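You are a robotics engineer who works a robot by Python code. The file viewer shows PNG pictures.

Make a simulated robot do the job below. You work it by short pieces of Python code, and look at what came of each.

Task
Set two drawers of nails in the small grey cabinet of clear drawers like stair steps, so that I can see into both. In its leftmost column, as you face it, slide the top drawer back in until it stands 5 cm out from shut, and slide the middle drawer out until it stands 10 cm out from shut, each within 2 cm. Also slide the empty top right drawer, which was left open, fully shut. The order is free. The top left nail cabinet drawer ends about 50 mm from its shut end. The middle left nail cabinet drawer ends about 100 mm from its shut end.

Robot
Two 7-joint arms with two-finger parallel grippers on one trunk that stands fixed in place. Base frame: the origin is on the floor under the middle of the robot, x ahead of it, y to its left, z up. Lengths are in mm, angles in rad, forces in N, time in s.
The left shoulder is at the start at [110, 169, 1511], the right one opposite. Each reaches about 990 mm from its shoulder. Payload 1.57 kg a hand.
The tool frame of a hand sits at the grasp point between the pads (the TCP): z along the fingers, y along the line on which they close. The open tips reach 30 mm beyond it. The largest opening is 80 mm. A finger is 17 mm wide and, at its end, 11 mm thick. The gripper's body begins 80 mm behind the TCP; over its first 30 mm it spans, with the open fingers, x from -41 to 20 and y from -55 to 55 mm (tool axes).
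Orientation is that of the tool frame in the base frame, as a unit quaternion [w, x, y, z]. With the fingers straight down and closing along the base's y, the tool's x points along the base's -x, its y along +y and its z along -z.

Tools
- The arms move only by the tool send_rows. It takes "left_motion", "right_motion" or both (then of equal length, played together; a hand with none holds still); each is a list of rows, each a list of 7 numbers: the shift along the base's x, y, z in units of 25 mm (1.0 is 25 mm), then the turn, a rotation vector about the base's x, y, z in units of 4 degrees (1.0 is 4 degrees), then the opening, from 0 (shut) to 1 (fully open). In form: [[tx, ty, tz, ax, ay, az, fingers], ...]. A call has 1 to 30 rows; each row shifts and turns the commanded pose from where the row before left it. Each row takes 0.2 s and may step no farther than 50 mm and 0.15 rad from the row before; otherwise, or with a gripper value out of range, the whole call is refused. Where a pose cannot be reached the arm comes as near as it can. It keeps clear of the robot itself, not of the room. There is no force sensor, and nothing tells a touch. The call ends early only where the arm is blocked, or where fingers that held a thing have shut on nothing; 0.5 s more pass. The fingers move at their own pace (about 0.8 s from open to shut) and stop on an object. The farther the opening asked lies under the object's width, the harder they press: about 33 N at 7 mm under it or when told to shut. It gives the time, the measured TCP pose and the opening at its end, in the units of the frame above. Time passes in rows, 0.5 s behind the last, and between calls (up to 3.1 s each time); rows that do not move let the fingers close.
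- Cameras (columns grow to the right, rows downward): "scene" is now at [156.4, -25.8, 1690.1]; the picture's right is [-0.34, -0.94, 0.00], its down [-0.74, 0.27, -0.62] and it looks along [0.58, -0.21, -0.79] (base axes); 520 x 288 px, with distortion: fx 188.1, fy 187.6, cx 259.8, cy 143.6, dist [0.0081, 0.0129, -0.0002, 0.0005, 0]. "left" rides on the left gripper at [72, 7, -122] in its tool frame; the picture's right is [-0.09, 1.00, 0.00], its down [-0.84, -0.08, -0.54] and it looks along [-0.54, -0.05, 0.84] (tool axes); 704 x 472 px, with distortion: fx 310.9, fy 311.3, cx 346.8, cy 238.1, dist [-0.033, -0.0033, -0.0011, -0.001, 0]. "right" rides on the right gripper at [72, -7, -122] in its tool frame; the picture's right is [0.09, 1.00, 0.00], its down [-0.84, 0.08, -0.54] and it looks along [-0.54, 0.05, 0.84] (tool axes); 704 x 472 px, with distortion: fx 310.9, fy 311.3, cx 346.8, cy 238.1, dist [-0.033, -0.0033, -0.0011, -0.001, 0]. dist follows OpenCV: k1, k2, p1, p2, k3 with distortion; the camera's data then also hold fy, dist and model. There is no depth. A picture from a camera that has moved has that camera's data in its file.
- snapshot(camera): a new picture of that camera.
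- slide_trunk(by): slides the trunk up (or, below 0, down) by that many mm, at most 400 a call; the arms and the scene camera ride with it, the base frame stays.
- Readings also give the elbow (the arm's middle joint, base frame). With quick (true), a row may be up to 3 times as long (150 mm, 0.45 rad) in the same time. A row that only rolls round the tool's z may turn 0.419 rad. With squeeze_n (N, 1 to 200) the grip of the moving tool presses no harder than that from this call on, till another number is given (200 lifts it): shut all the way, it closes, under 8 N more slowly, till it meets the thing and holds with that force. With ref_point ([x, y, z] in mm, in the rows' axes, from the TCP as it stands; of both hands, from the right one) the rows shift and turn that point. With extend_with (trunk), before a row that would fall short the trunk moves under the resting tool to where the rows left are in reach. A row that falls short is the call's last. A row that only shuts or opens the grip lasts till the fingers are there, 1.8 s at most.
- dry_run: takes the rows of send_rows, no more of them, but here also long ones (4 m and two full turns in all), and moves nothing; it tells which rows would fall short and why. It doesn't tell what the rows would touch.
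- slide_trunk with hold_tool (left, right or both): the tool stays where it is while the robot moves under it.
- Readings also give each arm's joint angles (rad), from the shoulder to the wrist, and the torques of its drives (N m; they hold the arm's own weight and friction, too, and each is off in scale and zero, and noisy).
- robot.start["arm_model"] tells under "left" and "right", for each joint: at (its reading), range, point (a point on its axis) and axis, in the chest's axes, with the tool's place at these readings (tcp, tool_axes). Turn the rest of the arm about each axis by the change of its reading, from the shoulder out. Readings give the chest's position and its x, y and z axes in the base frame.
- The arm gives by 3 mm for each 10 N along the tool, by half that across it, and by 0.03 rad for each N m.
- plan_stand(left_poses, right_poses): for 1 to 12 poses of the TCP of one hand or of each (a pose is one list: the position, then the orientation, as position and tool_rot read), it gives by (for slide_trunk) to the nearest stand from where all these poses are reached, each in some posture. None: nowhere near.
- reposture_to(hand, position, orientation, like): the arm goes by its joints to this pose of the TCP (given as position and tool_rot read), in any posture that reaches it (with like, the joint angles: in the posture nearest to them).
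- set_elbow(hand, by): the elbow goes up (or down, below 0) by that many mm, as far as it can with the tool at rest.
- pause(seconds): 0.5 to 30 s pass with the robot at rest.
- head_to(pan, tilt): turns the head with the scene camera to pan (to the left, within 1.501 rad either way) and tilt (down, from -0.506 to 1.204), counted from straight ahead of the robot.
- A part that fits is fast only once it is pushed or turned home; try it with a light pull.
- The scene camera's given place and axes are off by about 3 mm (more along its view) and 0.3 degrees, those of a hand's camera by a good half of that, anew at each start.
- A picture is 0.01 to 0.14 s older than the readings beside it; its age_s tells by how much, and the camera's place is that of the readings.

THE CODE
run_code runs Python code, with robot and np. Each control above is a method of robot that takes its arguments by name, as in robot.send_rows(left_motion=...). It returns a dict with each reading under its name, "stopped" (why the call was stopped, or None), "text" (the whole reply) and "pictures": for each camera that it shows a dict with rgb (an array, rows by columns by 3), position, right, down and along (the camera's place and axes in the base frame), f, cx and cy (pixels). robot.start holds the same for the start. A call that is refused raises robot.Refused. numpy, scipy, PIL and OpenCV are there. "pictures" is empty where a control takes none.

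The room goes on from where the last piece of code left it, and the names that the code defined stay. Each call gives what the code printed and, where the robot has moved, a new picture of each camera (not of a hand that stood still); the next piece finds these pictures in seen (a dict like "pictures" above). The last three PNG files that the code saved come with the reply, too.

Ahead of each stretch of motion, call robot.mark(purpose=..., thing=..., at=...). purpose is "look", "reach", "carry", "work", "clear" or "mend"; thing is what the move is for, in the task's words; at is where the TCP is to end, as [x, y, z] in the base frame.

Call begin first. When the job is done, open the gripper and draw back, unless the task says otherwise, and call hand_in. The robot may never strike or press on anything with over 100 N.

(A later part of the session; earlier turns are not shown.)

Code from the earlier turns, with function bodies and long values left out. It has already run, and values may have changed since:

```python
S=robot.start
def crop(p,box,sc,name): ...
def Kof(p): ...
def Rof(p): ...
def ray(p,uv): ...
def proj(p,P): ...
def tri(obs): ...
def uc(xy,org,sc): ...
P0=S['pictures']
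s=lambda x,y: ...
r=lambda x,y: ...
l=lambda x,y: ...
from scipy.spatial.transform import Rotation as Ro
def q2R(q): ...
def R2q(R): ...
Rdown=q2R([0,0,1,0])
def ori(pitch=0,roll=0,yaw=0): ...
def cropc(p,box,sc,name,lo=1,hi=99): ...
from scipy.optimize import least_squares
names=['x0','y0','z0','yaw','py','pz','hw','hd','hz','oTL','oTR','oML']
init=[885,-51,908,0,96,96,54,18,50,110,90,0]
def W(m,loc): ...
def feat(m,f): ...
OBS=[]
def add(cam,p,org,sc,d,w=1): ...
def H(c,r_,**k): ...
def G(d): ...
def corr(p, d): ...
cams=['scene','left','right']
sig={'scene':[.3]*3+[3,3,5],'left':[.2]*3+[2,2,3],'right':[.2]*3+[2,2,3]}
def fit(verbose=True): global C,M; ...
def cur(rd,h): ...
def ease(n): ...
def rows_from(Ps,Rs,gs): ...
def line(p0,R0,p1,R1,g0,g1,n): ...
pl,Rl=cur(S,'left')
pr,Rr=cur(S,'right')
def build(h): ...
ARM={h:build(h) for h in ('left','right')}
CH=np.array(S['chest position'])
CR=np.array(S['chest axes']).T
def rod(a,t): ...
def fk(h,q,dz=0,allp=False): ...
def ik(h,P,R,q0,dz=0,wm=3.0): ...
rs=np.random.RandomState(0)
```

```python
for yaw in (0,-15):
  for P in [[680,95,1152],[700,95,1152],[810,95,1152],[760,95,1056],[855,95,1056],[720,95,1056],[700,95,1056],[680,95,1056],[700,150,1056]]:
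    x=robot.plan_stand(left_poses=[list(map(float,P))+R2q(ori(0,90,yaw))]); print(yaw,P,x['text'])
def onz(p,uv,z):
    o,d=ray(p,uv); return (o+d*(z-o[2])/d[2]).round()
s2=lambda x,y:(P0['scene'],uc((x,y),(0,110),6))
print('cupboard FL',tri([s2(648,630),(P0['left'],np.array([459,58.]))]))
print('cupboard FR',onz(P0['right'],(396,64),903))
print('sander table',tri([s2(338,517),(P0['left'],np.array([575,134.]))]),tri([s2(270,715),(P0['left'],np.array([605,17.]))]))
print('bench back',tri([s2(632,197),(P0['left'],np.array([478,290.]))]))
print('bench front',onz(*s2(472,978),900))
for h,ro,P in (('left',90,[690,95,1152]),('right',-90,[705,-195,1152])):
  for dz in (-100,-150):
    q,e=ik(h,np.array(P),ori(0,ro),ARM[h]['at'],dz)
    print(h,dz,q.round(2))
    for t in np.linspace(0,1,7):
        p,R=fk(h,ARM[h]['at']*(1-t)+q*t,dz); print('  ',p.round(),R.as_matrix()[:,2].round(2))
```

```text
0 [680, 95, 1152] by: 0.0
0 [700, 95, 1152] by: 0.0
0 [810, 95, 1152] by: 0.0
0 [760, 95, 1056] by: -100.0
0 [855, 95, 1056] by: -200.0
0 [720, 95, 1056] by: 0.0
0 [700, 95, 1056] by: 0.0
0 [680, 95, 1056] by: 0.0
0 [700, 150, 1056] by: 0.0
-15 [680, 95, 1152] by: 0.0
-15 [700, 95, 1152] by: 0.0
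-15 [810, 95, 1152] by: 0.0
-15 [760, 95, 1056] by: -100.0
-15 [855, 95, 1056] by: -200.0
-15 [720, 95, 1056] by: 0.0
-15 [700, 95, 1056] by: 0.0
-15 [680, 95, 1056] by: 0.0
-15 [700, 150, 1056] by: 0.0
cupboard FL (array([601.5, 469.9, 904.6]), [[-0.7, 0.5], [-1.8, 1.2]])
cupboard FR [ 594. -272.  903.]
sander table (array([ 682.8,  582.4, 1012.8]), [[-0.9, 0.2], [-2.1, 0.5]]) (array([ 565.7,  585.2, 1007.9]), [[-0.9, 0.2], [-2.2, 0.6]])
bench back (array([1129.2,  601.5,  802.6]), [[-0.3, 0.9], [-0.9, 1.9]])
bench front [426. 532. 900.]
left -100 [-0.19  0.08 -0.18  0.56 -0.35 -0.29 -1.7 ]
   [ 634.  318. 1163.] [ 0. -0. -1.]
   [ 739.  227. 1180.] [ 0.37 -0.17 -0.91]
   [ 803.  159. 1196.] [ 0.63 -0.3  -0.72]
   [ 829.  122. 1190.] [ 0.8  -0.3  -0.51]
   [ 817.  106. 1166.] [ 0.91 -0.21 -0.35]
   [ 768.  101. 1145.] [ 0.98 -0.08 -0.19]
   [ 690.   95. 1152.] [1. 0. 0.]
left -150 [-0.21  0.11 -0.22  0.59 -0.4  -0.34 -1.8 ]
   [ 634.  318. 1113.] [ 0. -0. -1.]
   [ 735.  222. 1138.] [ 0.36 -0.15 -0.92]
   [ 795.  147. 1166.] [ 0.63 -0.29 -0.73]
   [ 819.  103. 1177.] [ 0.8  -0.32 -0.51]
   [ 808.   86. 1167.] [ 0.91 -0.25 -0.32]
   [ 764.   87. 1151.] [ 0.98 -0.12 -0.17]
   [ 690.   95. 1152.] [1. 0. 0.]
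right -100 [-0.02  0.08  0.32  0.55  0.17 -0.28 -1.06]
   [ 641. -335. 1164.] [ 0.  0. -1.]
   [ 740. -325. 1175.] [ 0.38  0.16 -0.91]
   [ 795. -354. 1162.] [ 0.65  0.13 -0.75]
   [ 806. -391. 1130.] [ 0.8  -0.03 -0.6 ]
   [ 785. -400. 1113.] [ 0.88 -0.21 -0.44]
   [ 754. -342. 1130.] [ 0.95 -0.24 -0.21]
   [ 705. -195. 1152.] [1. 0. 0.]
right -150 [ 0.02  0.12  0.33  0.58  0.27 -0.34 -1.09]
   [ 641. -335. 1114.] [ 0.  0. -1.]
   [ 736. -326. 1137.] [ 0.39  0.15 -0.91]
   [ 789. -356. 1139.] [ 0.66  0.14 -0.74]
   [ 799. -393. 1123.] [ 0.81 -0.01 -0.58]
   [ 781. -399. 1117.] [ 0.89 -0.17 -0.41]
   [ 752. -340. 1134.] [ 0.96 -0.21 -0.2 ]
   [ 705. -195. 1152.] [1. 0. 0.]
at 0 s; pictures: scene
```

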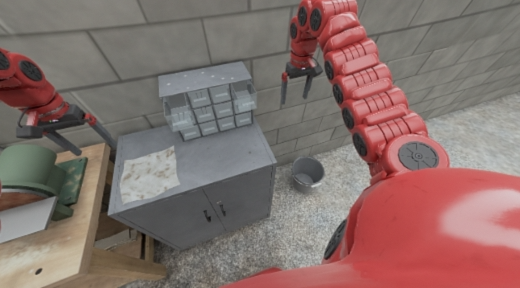

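```python
def approach(p0,R0,p1,ro,g1,n=24,bulge=(0,0,0),ybul=0):
    e=ease(n); p1=np.array(p1,float); dR=(R0*Rdown.inv()).as_rotvec()
    Ps=[p0+(p1-p0)*t+np.array(bulge)*4*t*(1-t) for t in e]
    Rs=[Ro.from_rotvec(dR*(1-t))*ori(90*(1-t),ro*t+ybul*4*t*(1-t)*np.sin(np.pi/2*(1-t)),ybul*4*t*(1-t)) for t in e]
    return Ps,Rs,[1+(g1-1)*t for t in e]
dz=120
for h,p,R,tgt,ro in (('left',pl,Rl,[690,95,1152+dz],90),('right',pr,Rr,[705,-195,1152+dz],-90)):
    Ps,Rs,gs=approach(p,R,tgt,ro,.35)
    q=ARM[h]['at']
    for P_,R_ in list(zip(Ps,Rs))[::2]:
        q,e=ik(h,P_,R_,q,0,wm=1); print(h,P_.round(),q.round(2),round(e,1),fk(h,q,-dz,True)[9].round())
    for bul in ((0,0,0),(30,0,0),(0,0,-50),(50,0,0)):
        rows=rows_from(*approach(p,R,tgt,ro,.35,bulge=bul))
        x=robot.dry_run(**{h+'_motion':rows}); print(bul,x['text'])
```

```text
left [ 638.  318. 1259.] [ 1.06  0.65 -0.49  0.07  0.34 -0.68  0.05] 5.6 [ 445.  328. 1353.]
left [ 640.  309. 1259.] [ 1.14  0.64 -0.54  0.1   0.34 -0.68  0.03] 0.0 [ 435.  328. 1347.]
left [ 644.  295. 1260.] [ 1.25  0.6  -0.63  0.15  0.24 -0.68 -0.02] 0.0 [ 419.  323. 1326.]
left [ 648.  276. 1261.] [ 1.2   0.57 -0.63  0.17  0.13 -0.68 -0.15] 22.6 [ 424.  312. 1313.]
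left [ 653.  255. 1263.] [ 1.11  0.51 -0.63  0.21 -0.05 -0.68 -0.35] 47.7 [ 432.  289. 1291.]
left [ 658.  231. 1264.] [ 0.4   0.3  -0.63  0.49 -1.18 -0.68 -1.25] 14.4 [ 407.  108. 1218.]
left [ 664.  207. 1265.] [ 0.2   0.29 -0.54  0.55 -1.08 -0.67 -1.47] 0.0 [ 398.   84. 1199.]
left [ 670.  182. 1267.] [ 0.04  0.25 -0.5   0.6  -0.98 -0.61 -1.65] 0.0 [ 376.   57. 1170.]
left [ 675.  159. 1268.] [-0.07  0.2  -0.45  0.62 -0.79 -0.55 -1.76] 0.0 [ 353.   44. 1130.]
left [ 680.  137. 1270.] [-0.13  0.15 -0.38  0.62 -0.59 -0.48 -1.79] 0.0 [ 333.   46. 1087.]
left [ 684.  119. 1271.] [-0.16  0.12 -0.31  0.6  -0.45 -0.41 -1.8 ] 0.0 [ 318.   53. 1052.]
left [ 688.  104. 1271.] [-0.18  0.1  -0.25  0.59 -0.39 -0.35 -1.79] 0.0 [ 309.   62. 1028.]
left [ 690.   95. 1272.] [-0.2   0.09 -0.2   0.57 -0.37 -0.31 -1.75] 0.0 [ 306.   71. 1013.]
(0, 0, 0) left hand would fall short: row 5, 6, 7, 8, 9, 10, 11, 12, 13, 14, 15, 16, 17, 18, 19, 20, 21, 22, 23, 24 (row 5: joint 3, 6 at its end (1 is at the shoulder); short by 8.0 mm and 0.087 rad; another posture of the arm reaches the last pose; with extend_with the robot looks for a place from which the rows are in reach)
(30, 0, 0) left hand would fall short: row 6, 7, 8, 9, 10, 11, 12, 13, 14, 15, 16, 17, 18, 19, 20, 21, 22, 23, 24 (row 6: joint 3, 6 at its end (1 is at the shoulder); short by 10.0 mm and 0.087 rad; another posture of the arm reaches the last pose; with extend_with the robot looks for a place from which the rows are in reach)
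(0, 0, -50) left hand would fall short: row 4, 5, 6, 7, 8, 9, 10, 11, 12, 13, 14, 15, 16, 17, 18, 19, 20, 21, 22, 23, 24 (row 4: joint 3, 6 at its end (1 is at the shoulder); short by 4.0 mm and 0.035 rad; another posture of the arm reaches the last pose; with extend_with the robot looks for a place from which the rows are in reach)
(50, 0, 0) left hand would fall short: row 7, 8, 9, 10, 11, 12, 13, 14, 15, 16, 17, 18, 19, 20, 21, 22, 23, 24 (row 7: joint 3, 6 at its end (1 is at the shoulder); short by 10.0 mm and 0.087 rad; another posture of the arm reaches the last pose; with extend_with the robot looks for a place from which the rows are in reach)
right [ 645. -336. 1261.] [ 1.    0.65 -0.43  0.06  0.31 -0.68 -0.03] 2.9 [ 452. -333. 1358.]
right [ 647. -331. 1261.] [ 1.09  0.63 -0.49  0.09  0.31 -0.68 -0.04] 0.0 [ 441. -336. 1349.]
right [ 651. -321. 1262.] [ 1.2   0.6  -0.57  0.14  0.24 -0.68 -0.1 ] 0.0 [ 425. -336. 1328.]
right [ 656. -310. 1263.] [ 1.24  0.55 -0.63  0.18  0.08 -0.68 -0.24] 9.2 [ 417. -326. 1304.]
right [ 662. -296. 1264.] [ 1.17  0.49 -0.63  0.23 -0.12 -0.68 -0.46] 31.5 [ 424. -307. 1279.]
right [ 668. -281. 1265.] [ 0.61  0.31 -0.63  0.46 -1.   -0.68 -1.23] 19.0 [ 419. -162. 1213.]
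right [ 675. -266. 1266.] [ 0.44  0.29 -0.55  0.52 -0.92 -0.68 -1.48] 0.0 [ 414. -143. 1198.]
right [ 682. -250. 1268.] [ 0.3   0.25 -0.5   0.57 -0.79 -0.63 -1.68] 0.0 [ 399. -122. 1167.]
right [ 688. -235. 1269.] [ 0.22  0.2  -0.45  0.6  -0.59 -0.58 -1.81] 0.0 [ 382. -112. 1129.]
right [ 694. -222. 1270.] [ 0.18  0.15 -0.35  0.6  -0.32 -0.52 -1.84] 0.0 [ 364. -120. 1082.]
right [ 699. -210. 1271.] [ 0.13  0.12  0.07  0.59  0.2  -0.44 -1.36] 0.0 [ 342. -219. 1031.]
right [ 702. -201. 1272.] [ 0.04  0.11  0.33  0.57  0.31 -0.34 -1.04] 0.0 [ 323. -269. 1040.]
right [ 705. -195. 1272.] [-0.    0.09  0.32  0.56  0.21 -0.31 -1.08] 0.0 [ 320. -261. 1029.]
(0, 0, 0) right hand would fall short: row 6, 7, 8, 9, 10, 11, 12, 13, 14, 15, 16, 17, 18, 19, 20, 21, 22, 23, 24 (row 6: joint 3, 6 at its end (1 is at the shoulder); short by 6.0 mm and 0.07 rad; another posture of the arm reaches the last pose; with extend_with the robot looks for a place from which the rows are in reach)
(30, 0, 0) right hand would fall short: row 7, 8, 9, 10, 11, 12, 13, 14, 15, 16, 17, 18, 19, 20, 21, 22, 23 (row 7: joint 3, 6 at its end (1 is at the shoulder); short by 3.0 mm and 0.035 rad; another posture of the arm reaches the last pose; with extend_with the robot looks for a place from which the rows are in reach)
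(0, 0, -50) right hand would fall short: row 6, 7, 8, 9, 10, 11, 12, 13, 14, 15, 16, 17, 18, 19, 20, 21, 22, 23, 24 (row 6: joint 3, 6 at its end (1 is at the shoulder); short by 8.0 mm and 0.087 rad; another posture of the arm reaches the last pose; with extend_with the robot looks for a place from which the rows are in reach)
(50, 0, 0) every row is in reach
at 0 s; pictures: scene
```

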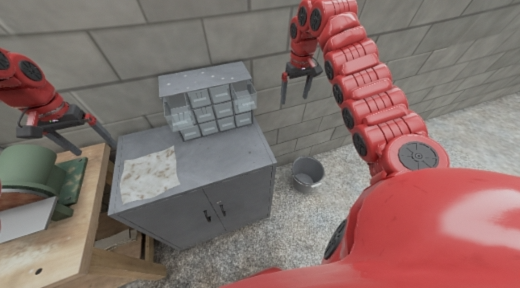

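```python
for h,p,R,tgt,ro in (('left',pl,Rl,[690,95,1152],90),('right',pr,Rr,[705,-195,1152],-90)):
    for bul in ((0,0,0),(20,0,0),(35,0,0),(35,20,0),(50,20,0),(35,20,-20)):
        rows=rows_from(*approach(p,R,tgt,ro,.35,n=22,bulge=bul))
        ext=([60,0,0],[60,0,0],[-40,0,0],[88,0,0],[-100,0,0],[-80,0,0]) if h=='left' else ([80,0,0],[80,0,0],[-160,0,0])
        rows+=[list(np.array(d)/25)+[0,0,0,.35] for d in ext]
        x=robot.dry_run(**{h+'_motion':rows}); print(h,bul,x['text'])
    Ps,Rs,gs=approach(p,R,tgt,ro,.35,n=22,bulge=(35,20 if h=='left' else 0,0))
    q=ARM[h]['at']
    for P_,R_ in list(zip(Ps,Rs))[::2]:
        q,e=ik(h,P_,R_,q,0,wm=1); print(h,P_.round(),(P_+R_.apply([0,0,30])).round(),q.round(2),round(e,1),fk(h,q,0,True)[9].round())
print(x.keys())
```

```text
left (0, 0, 0) left hand would fall short: row 4, 5, 6, 7, 8, 9, 10, 11, 12, 13, 14, 15, 16, 17, 18, 19, 20, 21, 22, 23, 24, 25, 26, 27, 28 (row 4: joint 3, 6 at its end (1 is at the shoulder); short by 6.0 mm and 0.052 rad; another posture of the arm reaches the last pose; with extend_with the robot looks for a place from which the rows are in reach)
left (20, 0, 0) left hand would fall short: row 5, 6, 7, 8, 9, 10, 11, 12, 13, 14, 15, 16, 17, 18, 19, 20, 21, 22, 23, 24, 25, 26, 27, 28 (row 5: joint 3, 6 at its end (1 is at the shoulder); short by 12.0 mm and 0.105 rad; another posture of the arm reaches the last pose; with extend_with the robot looks for a place from which the rows are in reach)
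left (35, 0, 0) left hand would fall short: row 5, 6, 7, 8, 9, 10, 11, 12, 13, 14, 15, 16, 17, 18, 19, 20, 21, 22, 23, 24, 25, 26, 27, 28 (row 5: joint 3, 6 at its end (1 is at the shoulder); short by 7.0 mm and 0.052 rad; another posture of the arm reaches the last pose; with extend_with the robot looks for a place from which the rows are in reach)
left (35, 20, 0) left hand would fall short: row 5, 6, 7, 8, 9, 10, 11, 12, 13, 14, 15, 16, 17, 18, 19, 20, 21, 22, 23, 24, 25, 26, 27, 28 (row 5: joint 3, 6 at its end (1 is at the shoulder); short by 4.0 mm and 0.035 rad; another posture of the arm reaches the last pose; with extend_with the robot looks for a place from which the rows are in reach)
left (50, 20, 0) left hand would fall short: row 6, 7, 8, 9, 10, 11, 12, 13, 14, 15, 16, 17, 18, 19, 20, 21, 22, 23, 24, 25, 26 (row 6: joint 3, 6 at its end (1 is at the shoulder); short by 9.0 mm and 0.07 rad; another posture of the arm reaches the last pose; with extend_with the robot looks for a place from which the rows are in reach)
left (35, 20, -20) left hand would fall short: row 5, 6, 7, 8, 9, 10, 11, 12, 13, 14, 15, 16, 17, 18, 19, 20, 21, 22, 23, 24, 25, 26, 27, 28 (row 5: joint 3, 6 at its end (1 is at the shoulder); short by 7.0 mm and 0.052 rad; another posture of the arm reaches the last pose; with extend_with the robot looks for a place from which the rows are in reach)
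left [ 638.  318. 1259.] [ 638.  318. 1229.] [ 1.06  0.65 -0.49  0.07  0.34 -0.68  0.05] 5.6 [ 445.  328. 1473.]
left [ 647.  312. 1254.] [ 649.  312. 1224.] [ 1.11  0.62 -0.53  0.1   0.3  -0.68  0.01] 0.0 [ 439.  327. 1460.]
left [ 659.  300. 1246.] [ 665.  300. 1217.] [ 1.2   0.58 -0.61  0.14  0.16 -0.67 -0.08] 0.0 [ 428.  321. 1433.]
left [ 673.  284. 1236.] [ 683.  284. 1208.] [ 1.12  0.48 -0.63  0.21 -0.17 -0.68 -0.32] 14.2 [ 433.  292. 1389.]
left [ 685.  264. 1224.] [ 700.  264. 1198.] [ 0.72  0.31 -0.63  0.38 -0.87 -0.68 -0.94] 7.8 [ 428.  182. 1324.]
left [ 695.  240. 1212.] [ 715.  240. 1189.] [ 0.42  0.27 -0.51  0.48 -0.81 -0.66 -1.24] 0.0 [ 419.  139. 1285.]
left [ 702.  213. 1199.] [ 725.  213. 1180.] [ 0.26  0.21 -0.46  0.53 -0.7  -0.58 -1.45] 0.0 [ 392.  108. 1242.]
left [ 704.  185. 1186.] [ 730.  185. 1172.] [ 0.14  0.14 -0.4   0.55 -0.51 -0.5  -1.59] 0.0 [ 358.   91. 1192.]
left [ 702.  156. 1175.] [ 731.  156. 1165.] [ 0.05  0.09 -0.33  0.55 -0.34 -0.4  -1.67] 0.0 [ 323.   85. 1146.]
left [ 699.  130. 1165.] [ 728.  130. 1159.] [-0.03  0.06 -0.23  0.54 -0.24 -0.3  -1.67] 0.0 [ 294.   91. 1108.]
left [ 694.  109. 1157.] [ 724.  109. 1155.] [-0.14  0.04 -0.1   0.51 -0.28 -0.22 -1.46] 0.0 [ 276.  113. 1080.]
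left [ 690.   95. 1152.] [ 720.   95. 1152.] [-0.2   0.03 -0.06  0.49 -0.43 -0.18 -1.32] 0.0 [ 267.  117. 1068.]
right (0, 0, 0) right hand would fall short: row 5, 6, 7, 8, 9, 10, 11, 12, 13, 14, 15, 16, 17, 18, 19, 20, 21, 22, 23, 24, 25 (row 5: joint 3, 6 at its end (1 is at the shoulder); short by 6.0 mm and 0.07 rad; another posture of the arm reaches the last pose; with extend_with the robot looks for a place from which the rows are in reach)
right (20, 0, 0) right hand would fall short: row 6, 7, 8, 9, 10, 11, 12, 13, 14, 15, 16, 17, 18, 19, 20, 21, 22, 23, 24 (row 6: joint 3, 6 at its end (1 is at the shoulder); short by 9.0 mm and 0.105 rad; another posture of the arm reaches the last pose; with extend_with the robot looks for a place from which the rows are in reach)
right (35, 0, 0) right hand would fall short: row 7, 8, 9, 10, 11, 12, 13, 14, 15, 16, 17, 18, 19, 20, 21, 22, 23 (row 7: joint 3, 6 at its end (1 is at the shoulder); short by 13.0 mm and 0.122 rad; another posture of the arm reaches the last pose; with extend_with the robot looks for a place from which the rows are in reach)
right (35, 20, 0) right hand would fall short: row 6, 7, 8, 9, 10, 11, 12, 13, 14, 15, 16, 17, 18, 19, 20, 21, 22, 23 (row 6: joint 3, 6 at its end (1 is at the shoulder); short by 7.0 mm and 0.07 rad; another posture of the arm reaches the last pose; with extend_with the robot looks for a place from which the rows are in reach)
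right (50, 20, 0) every row is in reach
right (35, 20, -20) right hand would fall short: row 6, 7, 8, 9, 10, 11, 12, 13, 14, 15, 16, 17, 18, 19, 20, 21, 22, 23 (row 6: joint 3, 6 at its end (1 is at the shoulder); short by 10.0 mm and 0.07 rad; another posture of the arm reaches the last pose; with extend_with the robot looks for a place from which the rows are in reach)
right [ 645. -336. 1261.] [ 645. -336. 1231.] [ 1.    0.65 -0.43  0.06  0.31 -0.68 -0.03] 2.9 [ 452. -333. 1478.]
right [ 654. -330. 1256.] [ 656. -330. 1226.] [ 1.06  0.62 -0.48  0.1   0.27 -0.68 -0.06] 0.0 [ 446. -334. 1462.]
right [ 667. -319. 1248.] [ 672. -319. 1218.] [ 1.16  0.58 -0.56  0.13  0.18 -0.66 -0.14] 0.0 [ 433. -331. 1437.]
right [ 681. -306. 1237.] [ 691. -306. 1209.] [ 1.14  0.47 -0.63  0.22 -0.21 -0.68 -0.38] 2.0 [ 429. -299. 1383.]
right [ 695. -291. 1226.] [ 709. -291. 1199.] [ 0.87  0.34 -0.63  0.35 -0.71 -0.68 -0.88] 0.3 [ 431. -222. 1331.]
right [ 706. -274. 1213.] [ 725. -274. 1190.] [ 0.55  0.28 -0.5   0.45 -0.69 -0.65 -1.22] 0.0 [ 428. -177. 1285.]
right [ 713. -257. 1200.] [ 736. -257. 1181.] [ 0.42  0.22 -0.45  0.5  -0.57 -0.59 -1.46] 0.0 [ 406. -151. 1241.]
right [ 716. -241. 1187.] [ 742. -241. 1172.] [ 0.33  0.16 -0.38  0.53 -0.36 -0.51 -1.63] 0.0 [ 377. -140. 1192.]
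right [ 716. -225. 1175.] [ 744. -225. 1165.] [ 0.26  0.11 -0.26  0.53 -0.09 -0.42 -1.7 ] 0.0 [ 345. -147. 1141.]
right [ 713. -212. 1165.] [ 742. -212. 1159.] [ 0.05  0.07  0.17  0.52  0.23 -0.3  -1.22] 0.0 [ 306. -235. 1105.]
right [ 708. -202. 1157.] [ 738. -202. 1155.] [-0.08  0.05  0.3   0.5   0.08 -0.21 -0.98] 0.0 [ 289. -252. 1099.]
right [ 705. -195. 1152.] [ 735. -195. 1152.] [-0.12  0.03  0.28  0.48 -0.1  -0.17 -0.92] 0.0 [ 280. -245. 1087.]
dict_keys(['stopped', 'text', 'right hand would fall short', 'pictures'])
at 0 s; pictures: scene
```

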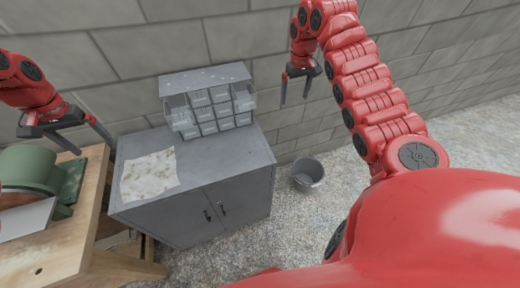

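```python
def approach2(p0,R0,p1,ro,g1,a,b,n=24):
    e=ease(n); p1=np.array(p1,float); dR=(R0*Rdown.inv()).as_rotvec()
    c1=p0+a;c2=p1+b
    Ps=[(1-t)**3*p0+3*t*(1-t)**2*c1+3*t*t*(1-t)*c2+t**3*p1 for t in e]
    Rs=[Ro.from_rotvec(dR*(1-t))*ori(90*(1-t),ro*t) for t in e]
    return Ps,Rs,[1+(g1-1)*t for t in e]
BOX=[([885,-250,900],[1040,148,1205]),([747,48,1098],[890,142,1195]),([768,-242,1098],[890,-148,1195]),([590,-280,0],[1050,475,905])]
def clear(P,R,g):
    o=40*g+11
    pts=[[x,y,z] for x in(-9,9) for y in(-o,o) for z in(30,0,-40)]+[[x,y,z] for x in(-41,20) for y in(-55,55) for z in(-80,-110)]+[[x,y,-105] for x in(50,100) for y in(-30,30)]
    Q=P+R.apply(pts)
    return min(np.linalg.norm(np.maximum(0,np.maximum(np.array(a)-Q,Q-np.array(b))),axis=1).min() for a,b in BOX)
for h,p,R,tgt,ro,sg in (('left',pl,Rl,[690,95,1152],90,1),('right',pr,Rr,[705,-195,1152],-90,-1)):
    for a,b in (((110,0,-30),(0,90,30)),((140,0,-30),(0,90,30)),((160,0,-40),(-10,90,30)),((180,-20,-40),(-15,90,30))):
        a=np.array(a)*[1,sg,1]; b=np.array(b)*[1,sg*(1 if sg>0 else .6),1]
        Ps,Rs,gs=approach2(p,R,tgt,ro,.35,a,b)
        rows=rows_from(Ps,Rs,gs)
        ext=([60,0,0],[60,0,0],[-40,0,0],[88,0,0],[-100,0,0],[-80,0,0]) if h=='left' else ([80,0,0],[80,0,0],[-160,0,0])
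        rows+=[list(np.array(d)/25)+[0,0,0,.35] for d in ext]
        x=robot.dry_run(**{h+'_motion':rows}); print(h,a,b,'xmax',max(P[0] for P in Ps).round(),'clear',round(min(clear(*k) for k in zip(Ps,Rs,gs))),x['text'])
        q=ARM[h]['at']; Q=[]
        for P_,R_ in list(zip(Ps,Rs))[1:]:
            q,e=ik(h,P_,R_,q,0,wm=1); Q.append(q)
        Q=np.array(Q); print('   j3',Q[:12,2].round(2),'j6',Q[:12,5].round(2))
```

```text
left [110   0 -30] [ 0 90 30] xmax 705.0 clear 16 every row is in reach
   j3 [-0.49 -0.5  -0.51 -0.54 -0.57 -0.61 -0.63 -0.63 -0.59 -0.51 -0.5  -0.48] j6 [-0.68 -0.68 -0.67 -0.66 -0.65 -0.65 -0.68 -0.68 -0.68 -0.68 -0.65 -0.62]
left [140   0 -30] [ 0 90 30] xmax 717.0 clear 14 every row is in reach
   j3 [-0.48 -0.48 -0.49 -0.51 -0.54 -0.57 -0.58 -0.57 -0.53 -0.5  -0.48 -0.47] j6 [-0.68 -0.68 -0.67 -0.66 -0.65 -0.64 -0.67 -0.68 -0.68 -0.67 -0.64 -0.61]
left [160   0 -40] [-10  90  30] xmax 723.0 clear 16 every row is in reach
   j3 [-0.48 -0.47 -0.48 -0.5  -0.52 -0.55 -0.57 -0.53 -0.51 -0.49 -0.48 -0.46] j6 [-0.68 -0.68 -0.67 -0.65 -0.64 -0.63 -0.65 -0.68 -0.67 -0.66 -0.63 -0.61]
left [180 -20 -40] [-15  90  30] xmax 730.0 clear 15 every row is in reach
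   j3 [-0.47 -0.47 -0.47 -0.48 -0.5  -0.53 -0.56 -0.53 -0.5  -0.48 -0.47 -0.46] j6 [-0.68 -0.68 -0.67 -0.65 -0.64 -0.63 -0.63 -0.67 -0.67 -0.65 -0.63 -0.6 ]
right [110   0 -30] [  0. -54.  30.] xmax 716.0 clear 18 every row is in reach
   j3 [-0.43 -0.44 -0.46 -0.49 -0.52 -0.56 -0.58 -0.56 -0.53 -0.5  -0.48 -0.47] j6 [-0.68 -0.68 -0.67 -0.66 -0.64 -0.63 -0.65 -0.68 -0.68 -0.67 -0.64 -0.62]
right [140   0 -30] [  0. -54.  30.] xmax 728.0 clear 14 every row is in reach
   j3 [-0.43 -0.43 -0.44 -0.46 -0.48 -0.52 -0.55 -0.54 -0.51 -0.49 -0.47 -0.45] j6 [-0.68 -0.68 -0.67 -0.65 -0.64 -0.62 -0.62 -0.66 -0.66 -0.65 -0.63 -0.61]
right [160   0 -40] [-10. -54.  30.] xmax 732.0 clear 15 every row is in reach
   j3 [-0.42 -0.42 -0.42 -0.44 -0.46 -0.5  -0.53 -0.53 -0.5  -0.48 -0.46 -0.45] j6 [-0.68 -0.68 -0.66 -0.65 -0.63 -0.62 -0.61 -0.64 -0.65 -0.64 -0.63 -0.6 ]
right [180  20 -40] [-15. -54.  30.] xmax 739.0 clear 11 every row is in reach
   j3 [-0.42 -0.41 -0.41 -0.42 -0.44 -0.48 -0.51 -0.53 -0.49 -0.47 -0.46 -0.44] j6 [-0.68 -0.67 -0.66 -0.65 -0.63 -0.61 -0.6  -0.62 -0.64 -0.63 -0.62 -0.6 ]
at 0 s; pictures: scene
```

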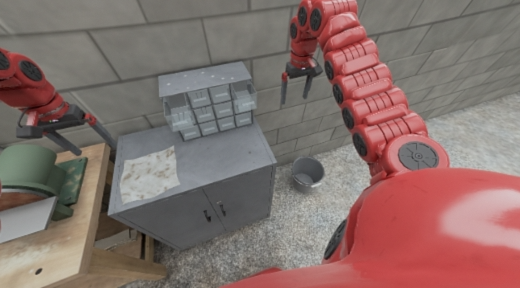

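```python
G0=.35
pathL=approach2(pl,Rl,[675,95,1152],90,G0,np.array([160,0,-35]),np.array([-20,90,30]),26)
pathR=approach2(pr,Rr,[695,-195,1152],-90,G0,np.array([135,0,-35]),np.array([-20,-50,30]),26)
for pa in (pathL,pathR): print([round(clear(*k)) for k in zip(*pa)], max(P[0] for P in pa[0]))
rowsL,rowsR=rows_from(*pathL),rows_from(*pathR)
print(robot.dry_run(left_motion=rowsL,right_motion=rowsR)['text'])
```

```text
[164, 160, 154, 148, 142, 135, 129, 122, 115, 107, 99, 90, 81, 72, 64, 56, 50, 47, 39, 32, 33, 37, 40, 41, 42, 42, 42] 714.6855914538984
[127, 122, 115, 107, 99, 90, 82, 74, 67, 62, 57, 53, 51, 49, 49, 42, 33, 28, 30, 34, 37, 40, 42, 43, 43, 43, 43] 715.0239243531706
every row is in reach
at 0 s; pictures: scene
```

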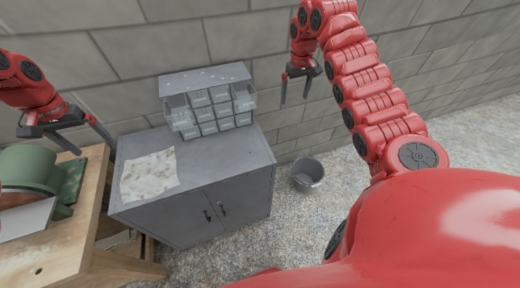

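```python
robot.mark(purpose="reach",thing="top left drawer (left hand) and top right drawer (right hand) of the nail cabinet",at=[675,95,1152])
rd=robot.send_rows(left_motion=rowsL,right_motion=rowsR)
print(rd['text'])
```

```text
t: 7.4
left_position: [674.7, 93.1, 1154.8]
left_tool_rot: [0.501, 0.501, 0.5, 0.498]
left_opening: 28.2
left_joint angles: [-0.073, 0.009, -0.316, 0.511, -0.168, -0.154, -2.051]
left_joint torques: [1.2, 9.03, -1.61, 3.83, 0.33, 0.72, -0.02]
left_elbow: [247.7, 60.1, 1089.5]
right_position: [693.7, -195.8, 1153.2]
right_tool_rot: [0.499, -0.5, 0.502, -0.499]
right_opening: 26.9
right_joint angles: [0.239, 0.021, -0.255, 0.503, 0.304, -0.211, -2.334]
right_joint torques: [-0.83, 9.13, -2.88, 3.32, 0.59, 0.59, 0.0]
right_elbow: [280.3, -123.9, 1081.8]
left joints allow a turn about the tool's z of: [2.967, -6.109]
right joints allow a turn about the tool's z of: [6.109, -2.967]
trunk travel left (down, up): [-825.0, 65.0]
chest position: [2.4, -0.5, 1425.3]
chest axes: [[1.0, 0.0, -0.0021], [0.0, 1.0, 0.0002], [0.0021, -0.0002, 1.0]]
head pan, tilt: [-0.349, 0.901]
at 7 s; pictures: scene, right, left
```

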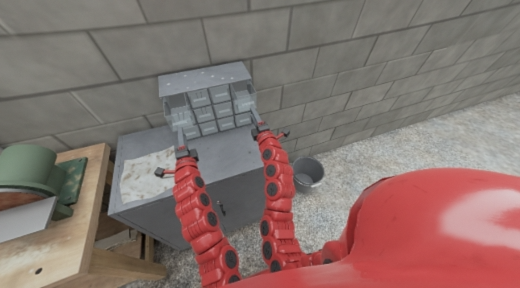

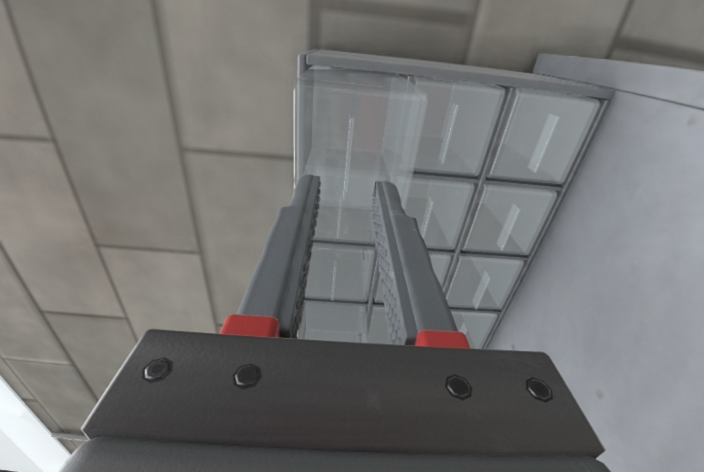

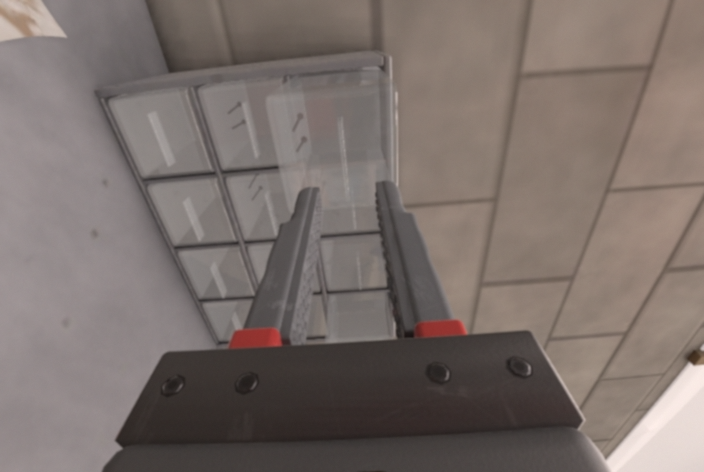

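```python
from PIL import ImageDraw
P1=dict(seen); rd1=rd
def over(cam,p,box,sc,name,draw=True,lo=3,hi=99.8):
    im=cropc(p,box,sc,name,lo,hi); d=ImageDraw.Draw(im); pc=corr(p,C[cam]); out={}
    fs=[('g',i,j) for i in range(5) for j in range(4)]+[('h',c,r_,k) for c in range(4) for r_ in range(3) for k in('FL','FR','BL','BR')]
    for f in fs:
        uv=proj(pc,feat(M,f))[0]; x,y=(uv-box[:2]+.5)*sc-.5
        if 0<x<im.width and 0<y<im.height:
            out[f]=(round(x),round(y))
            if draw: d.ellipse([x-2,y-2,x+2,y+2],fill='red' if f[0]=='g' else ('yellow' if f[3][0]=='F' else 'blue'))
    im.save(name); return out
print(over('left',P1['left'],(90,40,410,320),4,'a.png'))
print(over('right',P1['right'],(290,40,620,320),4,'b.png'))
```

```text
{('g', 0, 0): (59, 229), ('g', 0, 1): (412, 184), ('g', 0, 2): (789, 141), ('g', 0, 3): (1182, 101), ('g', 1, 0): (215, 575), ('g', 1, 1): (527, 546), ('g', 1, 2): (854, 517), ('g', 1, 3): (1192, 488), ('g', 2, 0): (339, 842), ('g', 2, 1): (615, 821), ('g', 2, 2): (903, 800), ('g', 2, 3): (1198, 778), ('g', 3, 0): (438, 1049), ('g', 3, 1): (685, 1035), ('g', 3, 2): (941, 1019), ('g', 3, 3): (1202, 1002), ('h', 0, 0, 'FL'): (255, 302), ('h', 0, 0, 'FR'): (337, 511), ('h', 0, 0, 'BL'): (288, 288), ('h', 0, 0, 'BR'): (364, 491), ('h', 0, 1, 'FL'): (625, 261), ('h', 0, 1, 'FR'): (678, 480), ('h', 0, 1, 'BL'): (643, 249), ('h', 0, 1, 'BR'): (693, 460), ('h', 0, 2, 'FL'): (1009, 338), ('h', 0, 2, 'FR'): (1040, 655), ('h', 0, 2, 'BL'): (1011, 315), ('h', 0, 2, 'BR'): (1039, 616), ('h', 1, 0, 'FL'): (391, 648), ('h', 1, 0, 'FR'): (454, 805), ('h', 1, 0, 'BL'): (415, 623), ('h', 1, 0, 'BR'): (474, 778), ('h', 1, 1, 'FL'): (714, 620), ('h', 1, 1, 'FR'): (754, 783), ('h', 1, 1, 'BL'): (726, 596), ('h', 1, 1, 'BR'): (764, 755), ('h',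 1, 2, 'FL'): (1051, 592), ('h', 1, 2, 'FR'): (1066, 759), ('h', 1, 2, 'BL'): (1050, 569), ('h', 1, 2, 'BR'): (1065, 732), ('h', 2, 0, 'FL'): (497, 910), ('h', 2, 0, 'FR'): (546, 1031), ('h', 2, 0, 'BL'): (514, 880), ('h', 2, 0, 'BR'): (561, 1000), ('h', 2, 1, 'FL'): (781, 890), ('h', 2, 1, 'FR'): (812, 1015), ('h', 2, 1, 'BL'): (789, 860), ('h', 2, 1, 'BR'): (819, 984), ('h', 2, 2, 'FL'): (1075, 869), ('h', 2, 2, 'FR'): (1086, 997), ('h', 2, 2, 'BL'): (1074, 840), ('h', 2, 2, 'BR'): (1085, 966), ('h', 3, 0, 'FL'): (580, 1113), ('h', 3, 0, 'BL'): (593, 1081), ('h', 3, 1, 'FL'): (833, 1098), ('h', 3, 1, 'BL'): (839, 1066)}
{('g', 1, 0): (856, 1082), ('g', 1, 1): (597, 1068), ('g', 1, 2): (328, 1052), ('g', 1, 3): (51, 1034), ('g', 2, 0): (968, 869), ('g', 2, 1): (675, 848), ('g', 2, 2): (369, 826), ('g', 2, 3): (53, 804), ('g', 3, 0): (1110, 589), ('g', 3, 1): (776, 558), ('g', 3, 2): (423, 527), ('g', 3, 3): (57, 496), ('g', 4, 0): (1292, 215), ('g', 4, 1): (910, 165), ('g', 4, 2): (497, 117), ('g', 4, 3): (62, 73), ('h', 0, 0, 'BR'): (693, 1114), ('h', 0, 1, 'BR'): (435, 1102), ('h', 1, 0, 'FL'): (745, 1067), ('h', 1, 0, 'FR'): (801, 942), ('h', 1, 0, 'BL'): (729, 1032), ('h', 1, 0, 'BR'): (781, 909), ('h', 1, 1, 'FL'): (464, 1051), ('h', 1, 1, 'FR'): (498, 922), ('h', 1, 1, 'BL'): (456, 1016), ('h', 1, 1, 'BR'): (489, 889), ('h', 1, 2, 'FL'): (173, 1033), ('h', 1, 2, 'FR'): (185, 901), ('h', 1, 2, 'BL'): (175, 998), ('h', 1, 2, 'BR'): (186, 868), ('h', 2, 0, 'FL'): (849, 834), ('h', 2, 0, 'FR'): (922, 668), ('h', 2, 0, 'BL'): (827, 803), ('h', 2, 0, 'BR'): (895, 640), ('h', 2, 1, 'FL'): (528, 811), ('h', 2, 1, 'FR'): (574, 639), ('h', 2, 1, 'BL'): (517, 780), ('h', 2, 1, 'BR'): (560, 612), ('h', 2, 2, 'FL'): (194, 787), ('h', 2, 2, 'FR'): (210, 609), ('h', 2, 2, 'BL'):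 (196, 756), ('h', 2, 2, 'BR'): (210, 583), ('h', 3, 0, 'FL'): (985, 522), ('h', 3, 0, 'FR'): (1081, 295), ('h', 3, 0, 'BL'): (953, 499), ('h', 3, 0, 'BR'): (1042, 280), ('h', 3, 1, 'FL'): (614, 487), ('h', 3, 1, 'FR'): (676, 249), ('h', 3, 1, 'BL'): (597, 465), ('h', 3, 1, 'BR'): (654, 236), ('h', 3, 2, 'FL'): (221, 640), ('h', 3, 2, 'FR'): (251, 310), ('h', 3, 2, 'BL'): (221, 599), ('h', 3, 2, 'BR'): (250, 287)}
at 7 s; pictures: a.png, b.png
```

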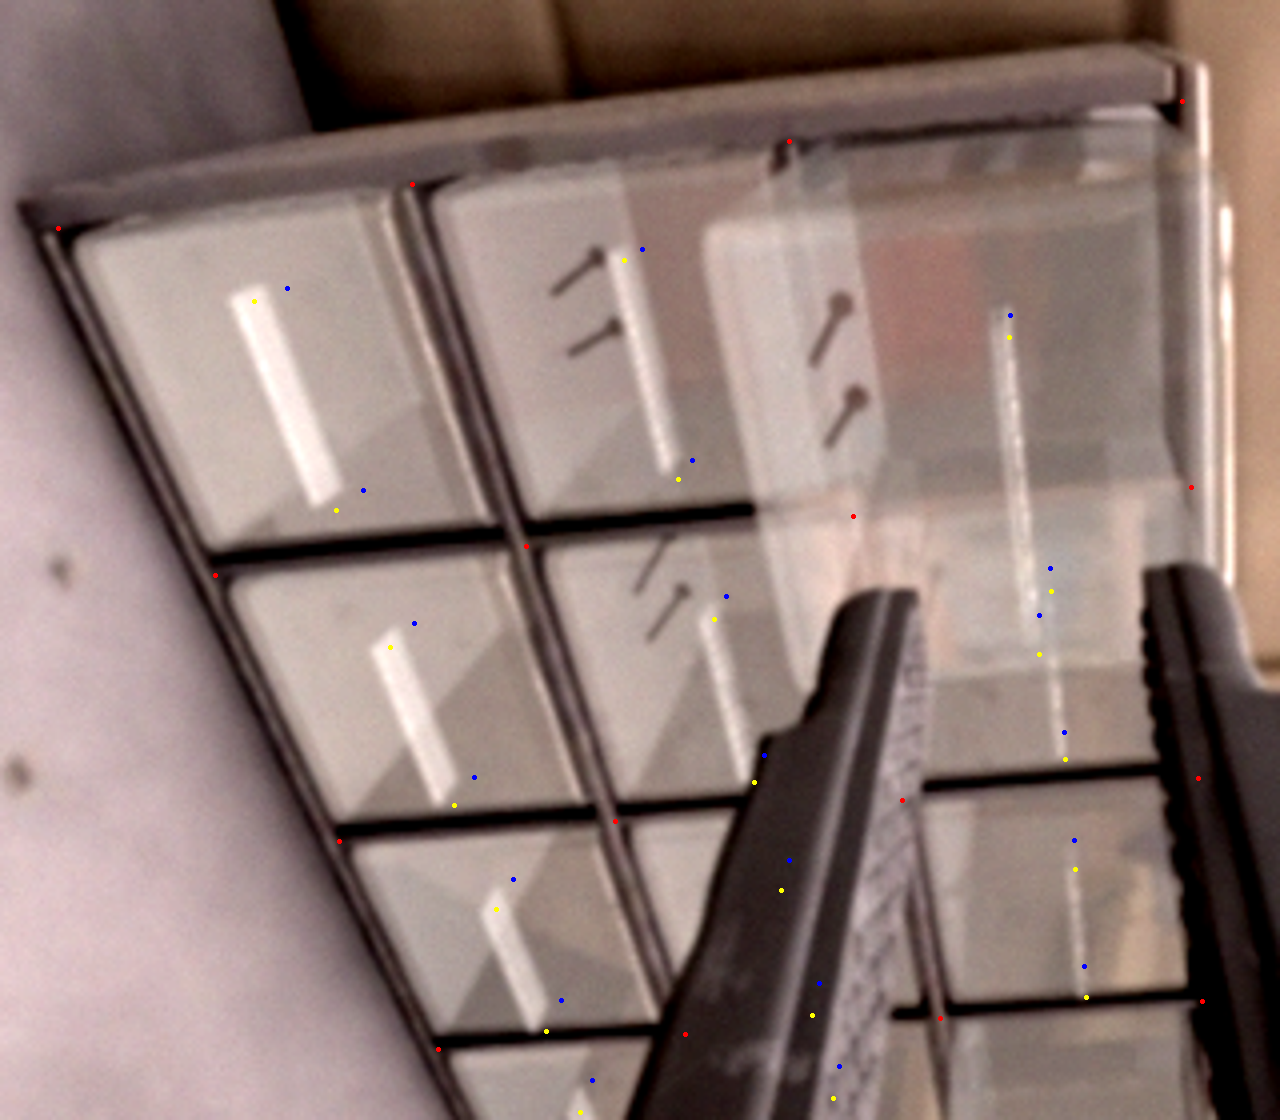

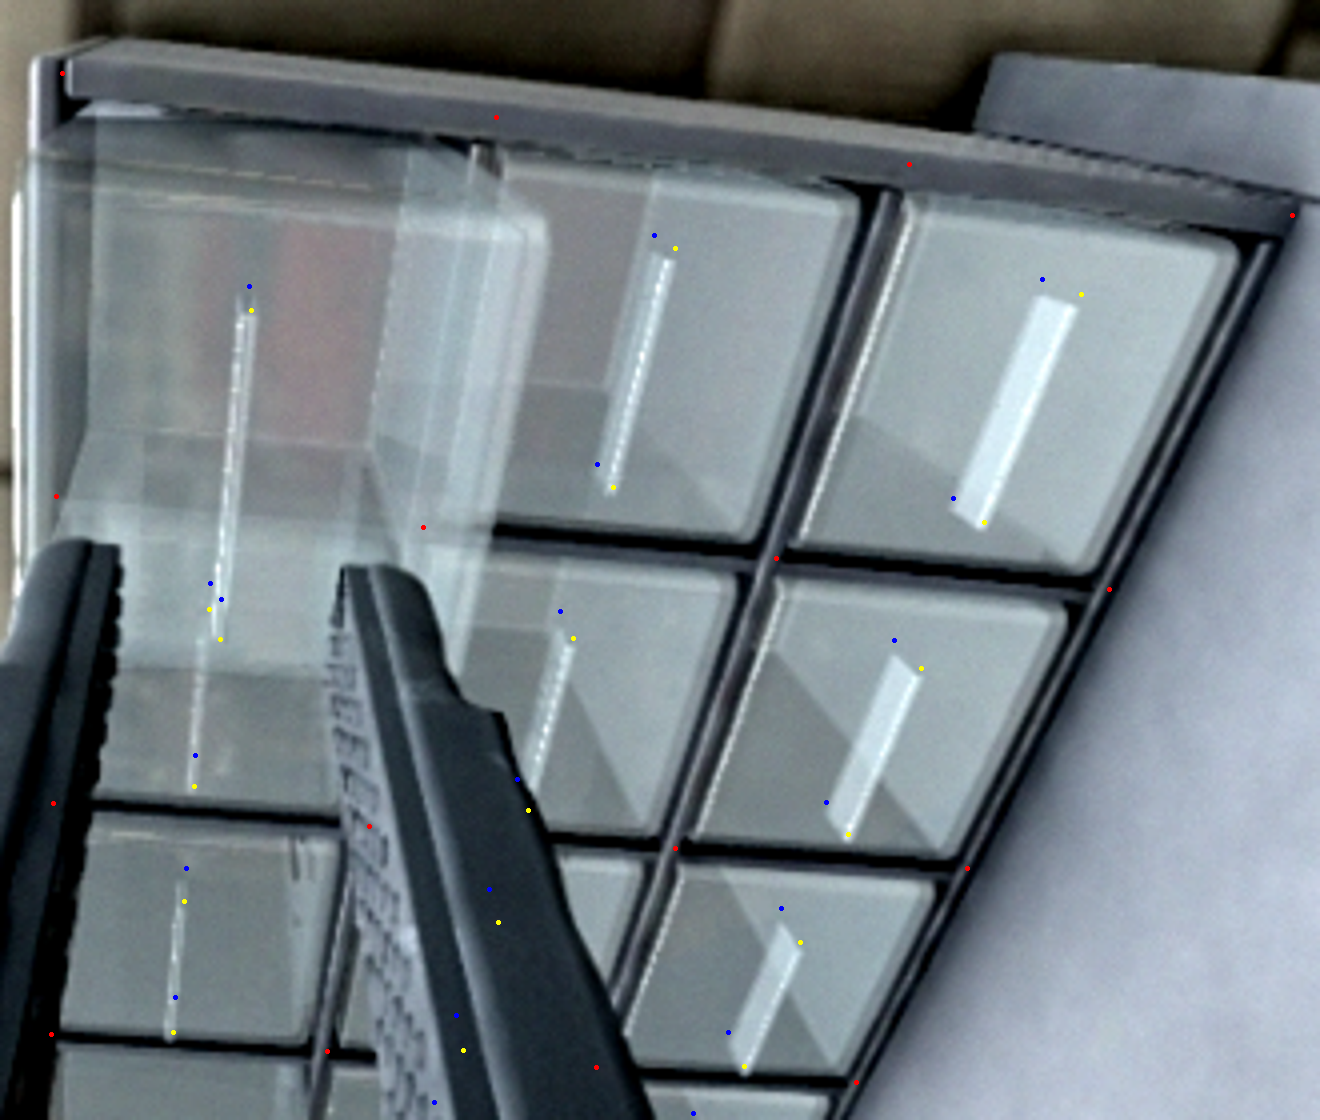

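```python
OBS=[o for o in OBS if not(o[2][0]=='g' and (o[2][1] in(0,4) or o[2][2]==3))]
add('left',P1['left'],(90,40),4,{**G({(1,0):(200,560),(1,1):(514,529),(2,0):(330,832),(2,1):(607,810),(3,0):(430,1043),(3,2):(937,1011)}),
 **H(0,0,FL=(231,298),BL=(264,284),FR=(315,508),BR=(343,486)),**H(1,0,FL=(372,648),BL=(398,624),FR=(440,805),BR=(459,780)),
 **H(0,1,FL=(610,257),BL=(627,245),FR=(666,475),BR=(681,456)),**H(2,0,FL=(481,912),BL=(499,885),FR=(534,1032)),**H(0,2,BL=(1001,307),FR=(1032,645)),**H(1,2,FR=(1061,757)),**H(2,2,FR=(1082,995))})
add('right',P1['right'],(290,40),4,{**G({(3,0):(1097,597),(3,1):(768,565),(2,0):(957,875),(2,1):(668,852),(1,0):(850,1085),(1,2):(324,1053)}),
 **H(3,0,FR=(1078,306),BR=(1038,293),FL=(982,530),BL=(950,509)),**H(2,0,FR=(921,677),BR=(893,652),FL=(848,839),BL=(827,811)),**H(1,0,FR=(801,950),BR=(781,922),FL=(746,1074),BL=(729,1043)),
 **H(3,1,FR=(672,259),FL=(611,494)),**H(2,1,FR=(571,647)),**H(3,2,FR=(246,315),BR=(246,293),FL=(217,642)),**H(2,2,FL=(192,790)),**H(1,2,FL=(171,1037))})
def fit():
    global M,C,PC
    n=len(names); pics=[]
    for o in OBS:
        if not any(o[1] is p for p in pics): pics.append(o[1])
    grp=[[o for o in OBS if o[1] is p] for p in pics]
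    def res(x):
        m=dict(zip(names,x)); out=[]
        for k,g in enumerate(grp):
            i=n+6*cams.index(g[0][0]); j=n+18+6*k
            uv=proj(corr(g[0][1],x[i:i+6]+x[j:j+6]),[feat(m,o[2]) for o in g])
            out+=list(((uv-np.array([o[3] for o in g]))*np.array([[o[4]] for o in g])/.6).ravel())
        for i,cam in enumerate(cams): out+=list(x[n+6*i:n+6*i+6]/sig[cam])
        for k in range(len(grp)): out+=list(x[n+18+6*k:n+24+6*k]/([.2]*3+[1.]*3))
        return np.array(out)
    z=least_squares(res,np.r_[init,np.zeros(18+6*len(grp))],x_scale='jac')
    sd=np.sqrt(np.diag(np.linalg.pinv(z.jac.T@z.jac)))
    M=dict(zip(names,z.x)); C={c:z.x[n+6*i:n+6*i+6] for i,c in enumerate(cams)}
    print({a:(round(float(b),3),round(float(c),3)) for a,b,c in zip(names,z.x,sd)}); print({c:v.round(2).tolist() for c,v in C.items()})
    print(z.x[n+18:].reshape(-1,6).round(2))
    e=z.fun[:2*len(OBS)].reshape(-1,2)*.6; print('rms',np.sqrt((e**2).mean()))
    for o,ee in zip(sum(grp,[]),e):
        if np.abs(ee).max()>1.5: print(o[0],o[2],ee.round(1))
    for nm,f in [('TL',('h',0,2,'BC')),('ML',('h',0,1,'BC')),('TR',('h',3,2,'BC')),('MR',('h',3,1,'BC'))]: print(nm,'face',feat(M,f).round(1))
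fit()
```

```text
{'x0': (887.421, 1.188), 'y0': (-49.605, 1.121), 'z0': (904.53, 1.272), 'yaw': (-0.0, 0.002), 'py': (96.681, 0.321), 'pz': (97.129, 0.36), 'hw': (54.813, 0.245), 'hd': (16.591, 0.232), 'hz': (53.215, 0.3), 'oTL': (120.86, 0.951), 'oTR': (100.274, 0.935), 'oML': (0.975, 0.511)}
{'scene': [0.19, 0.07, 0.03, -0.52, 0.9, -1.63], 'left': [0.07, -0.04, 0.08, -0.3, 0.18, -4.09], 'right': [0.17, 0.12, -0.0, 0.61, 2.02, 3.07]}
[[ 0.08  0.07 -0.05 -0.05  0.18  0.74]
 [-0.06  0.04  0.1  -0.18  0.2  -0.63]
 [ 0.08  0.03  0.01 -0.06  0.1  -0.07]
 [ 0.12 -0.08 -0.02  0.1  -0.16  0.17]
 [ 0.09  0.05  0.05  0.2   0.32 -0.4 ]]
rms 0.6246941814023365
right ('g', 1, 1) [ 1.7 -0.3]
right ('g', 1, 2) [ 2.2 -0.2]
left ('g', 2, 0) [ 0.2 -1.5]
left ('g', 3, 2) [-2.1 -0.1]
left ('g', 2, 2) [-1.9 -0.2]
left ('g', 1, 0) [0.1 2.8]
left ('g', 1, 1) [0.8 3.1]
left ('g', 2, 0) [-0.6  1.7]
left ('g', 2, 1) [0.3 2. ]
left ('h', 2, 0, 'BL') [ 0.2 -1.8]
TL face [ 766.6   95.4 1152. ]
ML face [ 886.5   95.4 1054.9]
TR face [ 787.1 -194.6 1152. ]
MR face [ 887.4 -194.6 1054.9]
at 7 s; pictures: none, as the robot has not moved
```

```python
def mv(d,n,g0,g1=None):
    g1=g0 if g1 is None else g1; e=ease(n)
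    return [list(np.array(d,float)*(e[i+1]-e[i])/25)+[0,0,0,float(g0+(g1-g0)*e[i+1])] for i in range(n)]
def steps(xs,g,dy=0,dz=0,k=3):
    return [[x/25,(dy/k/25 if i<k else 0),(dz/k/25 if i<k else 0),0,0,0,g] for i,x in enumerate(xs)]
xs=[6,12,15,13,10,8,8,10,12,12,12,12,10,8,6,4,3,2]; print(sum(xs))
rows=steps(xs,G0)
print(robot.dry_run(right_motion=rows)['text'])
robot.mark(purpose="work",thing="empty top right drawer: push it fully shut",at=[858,-195,1152])
rd=robot.send_rows(right_motion=rows); print(rd['text'])
```

```text
163
every row is in reach
t: 11.4
left_position: [674.7, 93.0, 1154.8]
left_tool_rot: [0.501, 0.501, 0.5, 0.498]
left_opening: 28.2
left_joint angles: [-0.075, 0.009, -0.314, 0.511, -0.166, -0.152, -2.051]
left_joint torques: [1.36, 9.37, -1.98, 3.93, 0.37, 0.84, -0.03]
left_elbow: [247.7, 60.1, 1089.5]
right_position: [854.6, -194.9, 1153.9]
right_tool_rot: [0.499, -0.5, 0.502, -0.499]
right_opening: 26.9
right_joint angles: [0.346, 0.222, -0.216, 0.253, 0.361, -0.061, -2.262]
right_joint torques: [-0.05, 14.41, -3.29, 5.26, 0.19, 0.61, -0.02]
right_elbow: [412.5, -176.0, 1131.6]
right joints allow a turn about the tool's z of: [6.283, -1.571]
trunk travel left (down, up): [-825.0, 65.0]
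chest position: [4.9, -0.4, 1427.1]
chest axes: [[1.0, 0.0, -0.0026], [0.0, 1.0, 0.0003], [0.0026, -0.0003, 1.0]]
head pan, tilt: [-0.349, 0.901]
at 11 s; pictures: scene, right
```

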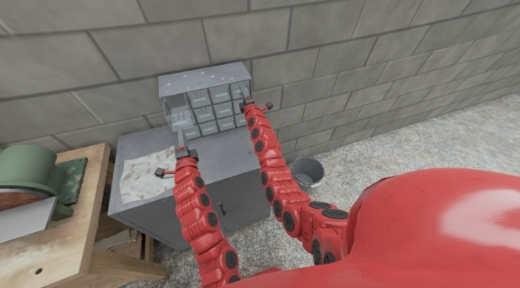

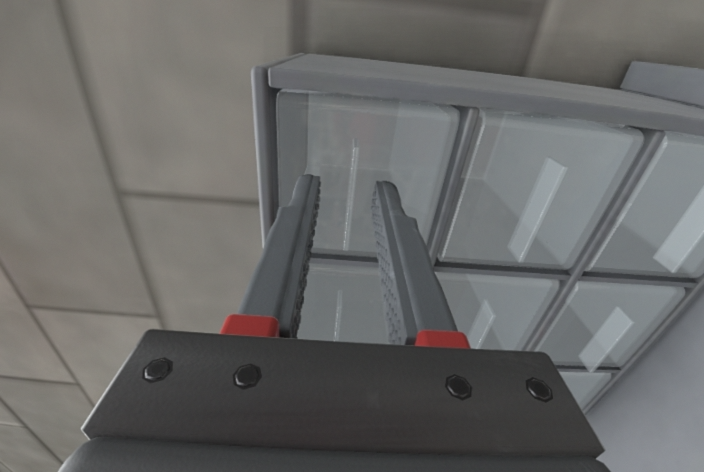

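```python
P2=dict(seen); rd2=rd
print(over('right',P2['right'],(240,45,660,345),3,'a.png'))
cropc(P2['right'],(245,50,545,160),5,'b.png',2,99.8)
cropc(P2['right'],(295,200,595,320),5,'c.png',2,99.8)
```

```text
{('g', 3, 1): (997, 704), ('g', 3, 2): (562, 675), ('g', 3, 3): (91, 642), ('g', 4, 2): (704, 181), ('g', 4, 3): (63, 117), ('h', 2, 0, 'FR'): (1177, 837), ('h', 2, 0, 'BR'): (1126, 783), ('h', 2, 1, 'FR'): (761, 817), ('h', 2, 1, 'BR'): (732, 761), ('h', 2, 2, 'FR'): (298, 790), ('h', 2, 2, 'BL'): (283, 897), ('h', 2, 2, 'BR'): (300, 734), ('h', 3, 0, 'BL'): (1233, 640), ('h', 3, 1, 'FL'): (839, 659), ('h', 3, 1, 'FR'): (975, 377), ('h', 3, 1, 'BL'): (801, 608), ('h', 3, 1, 'BR'): (917, 341), ('h', 3, 2, 'FR'): (388, 873), ('h', 3, 2, 'BR'): (374, 683)}
at 11 s; pictures: a.png, b.png, c.png
```

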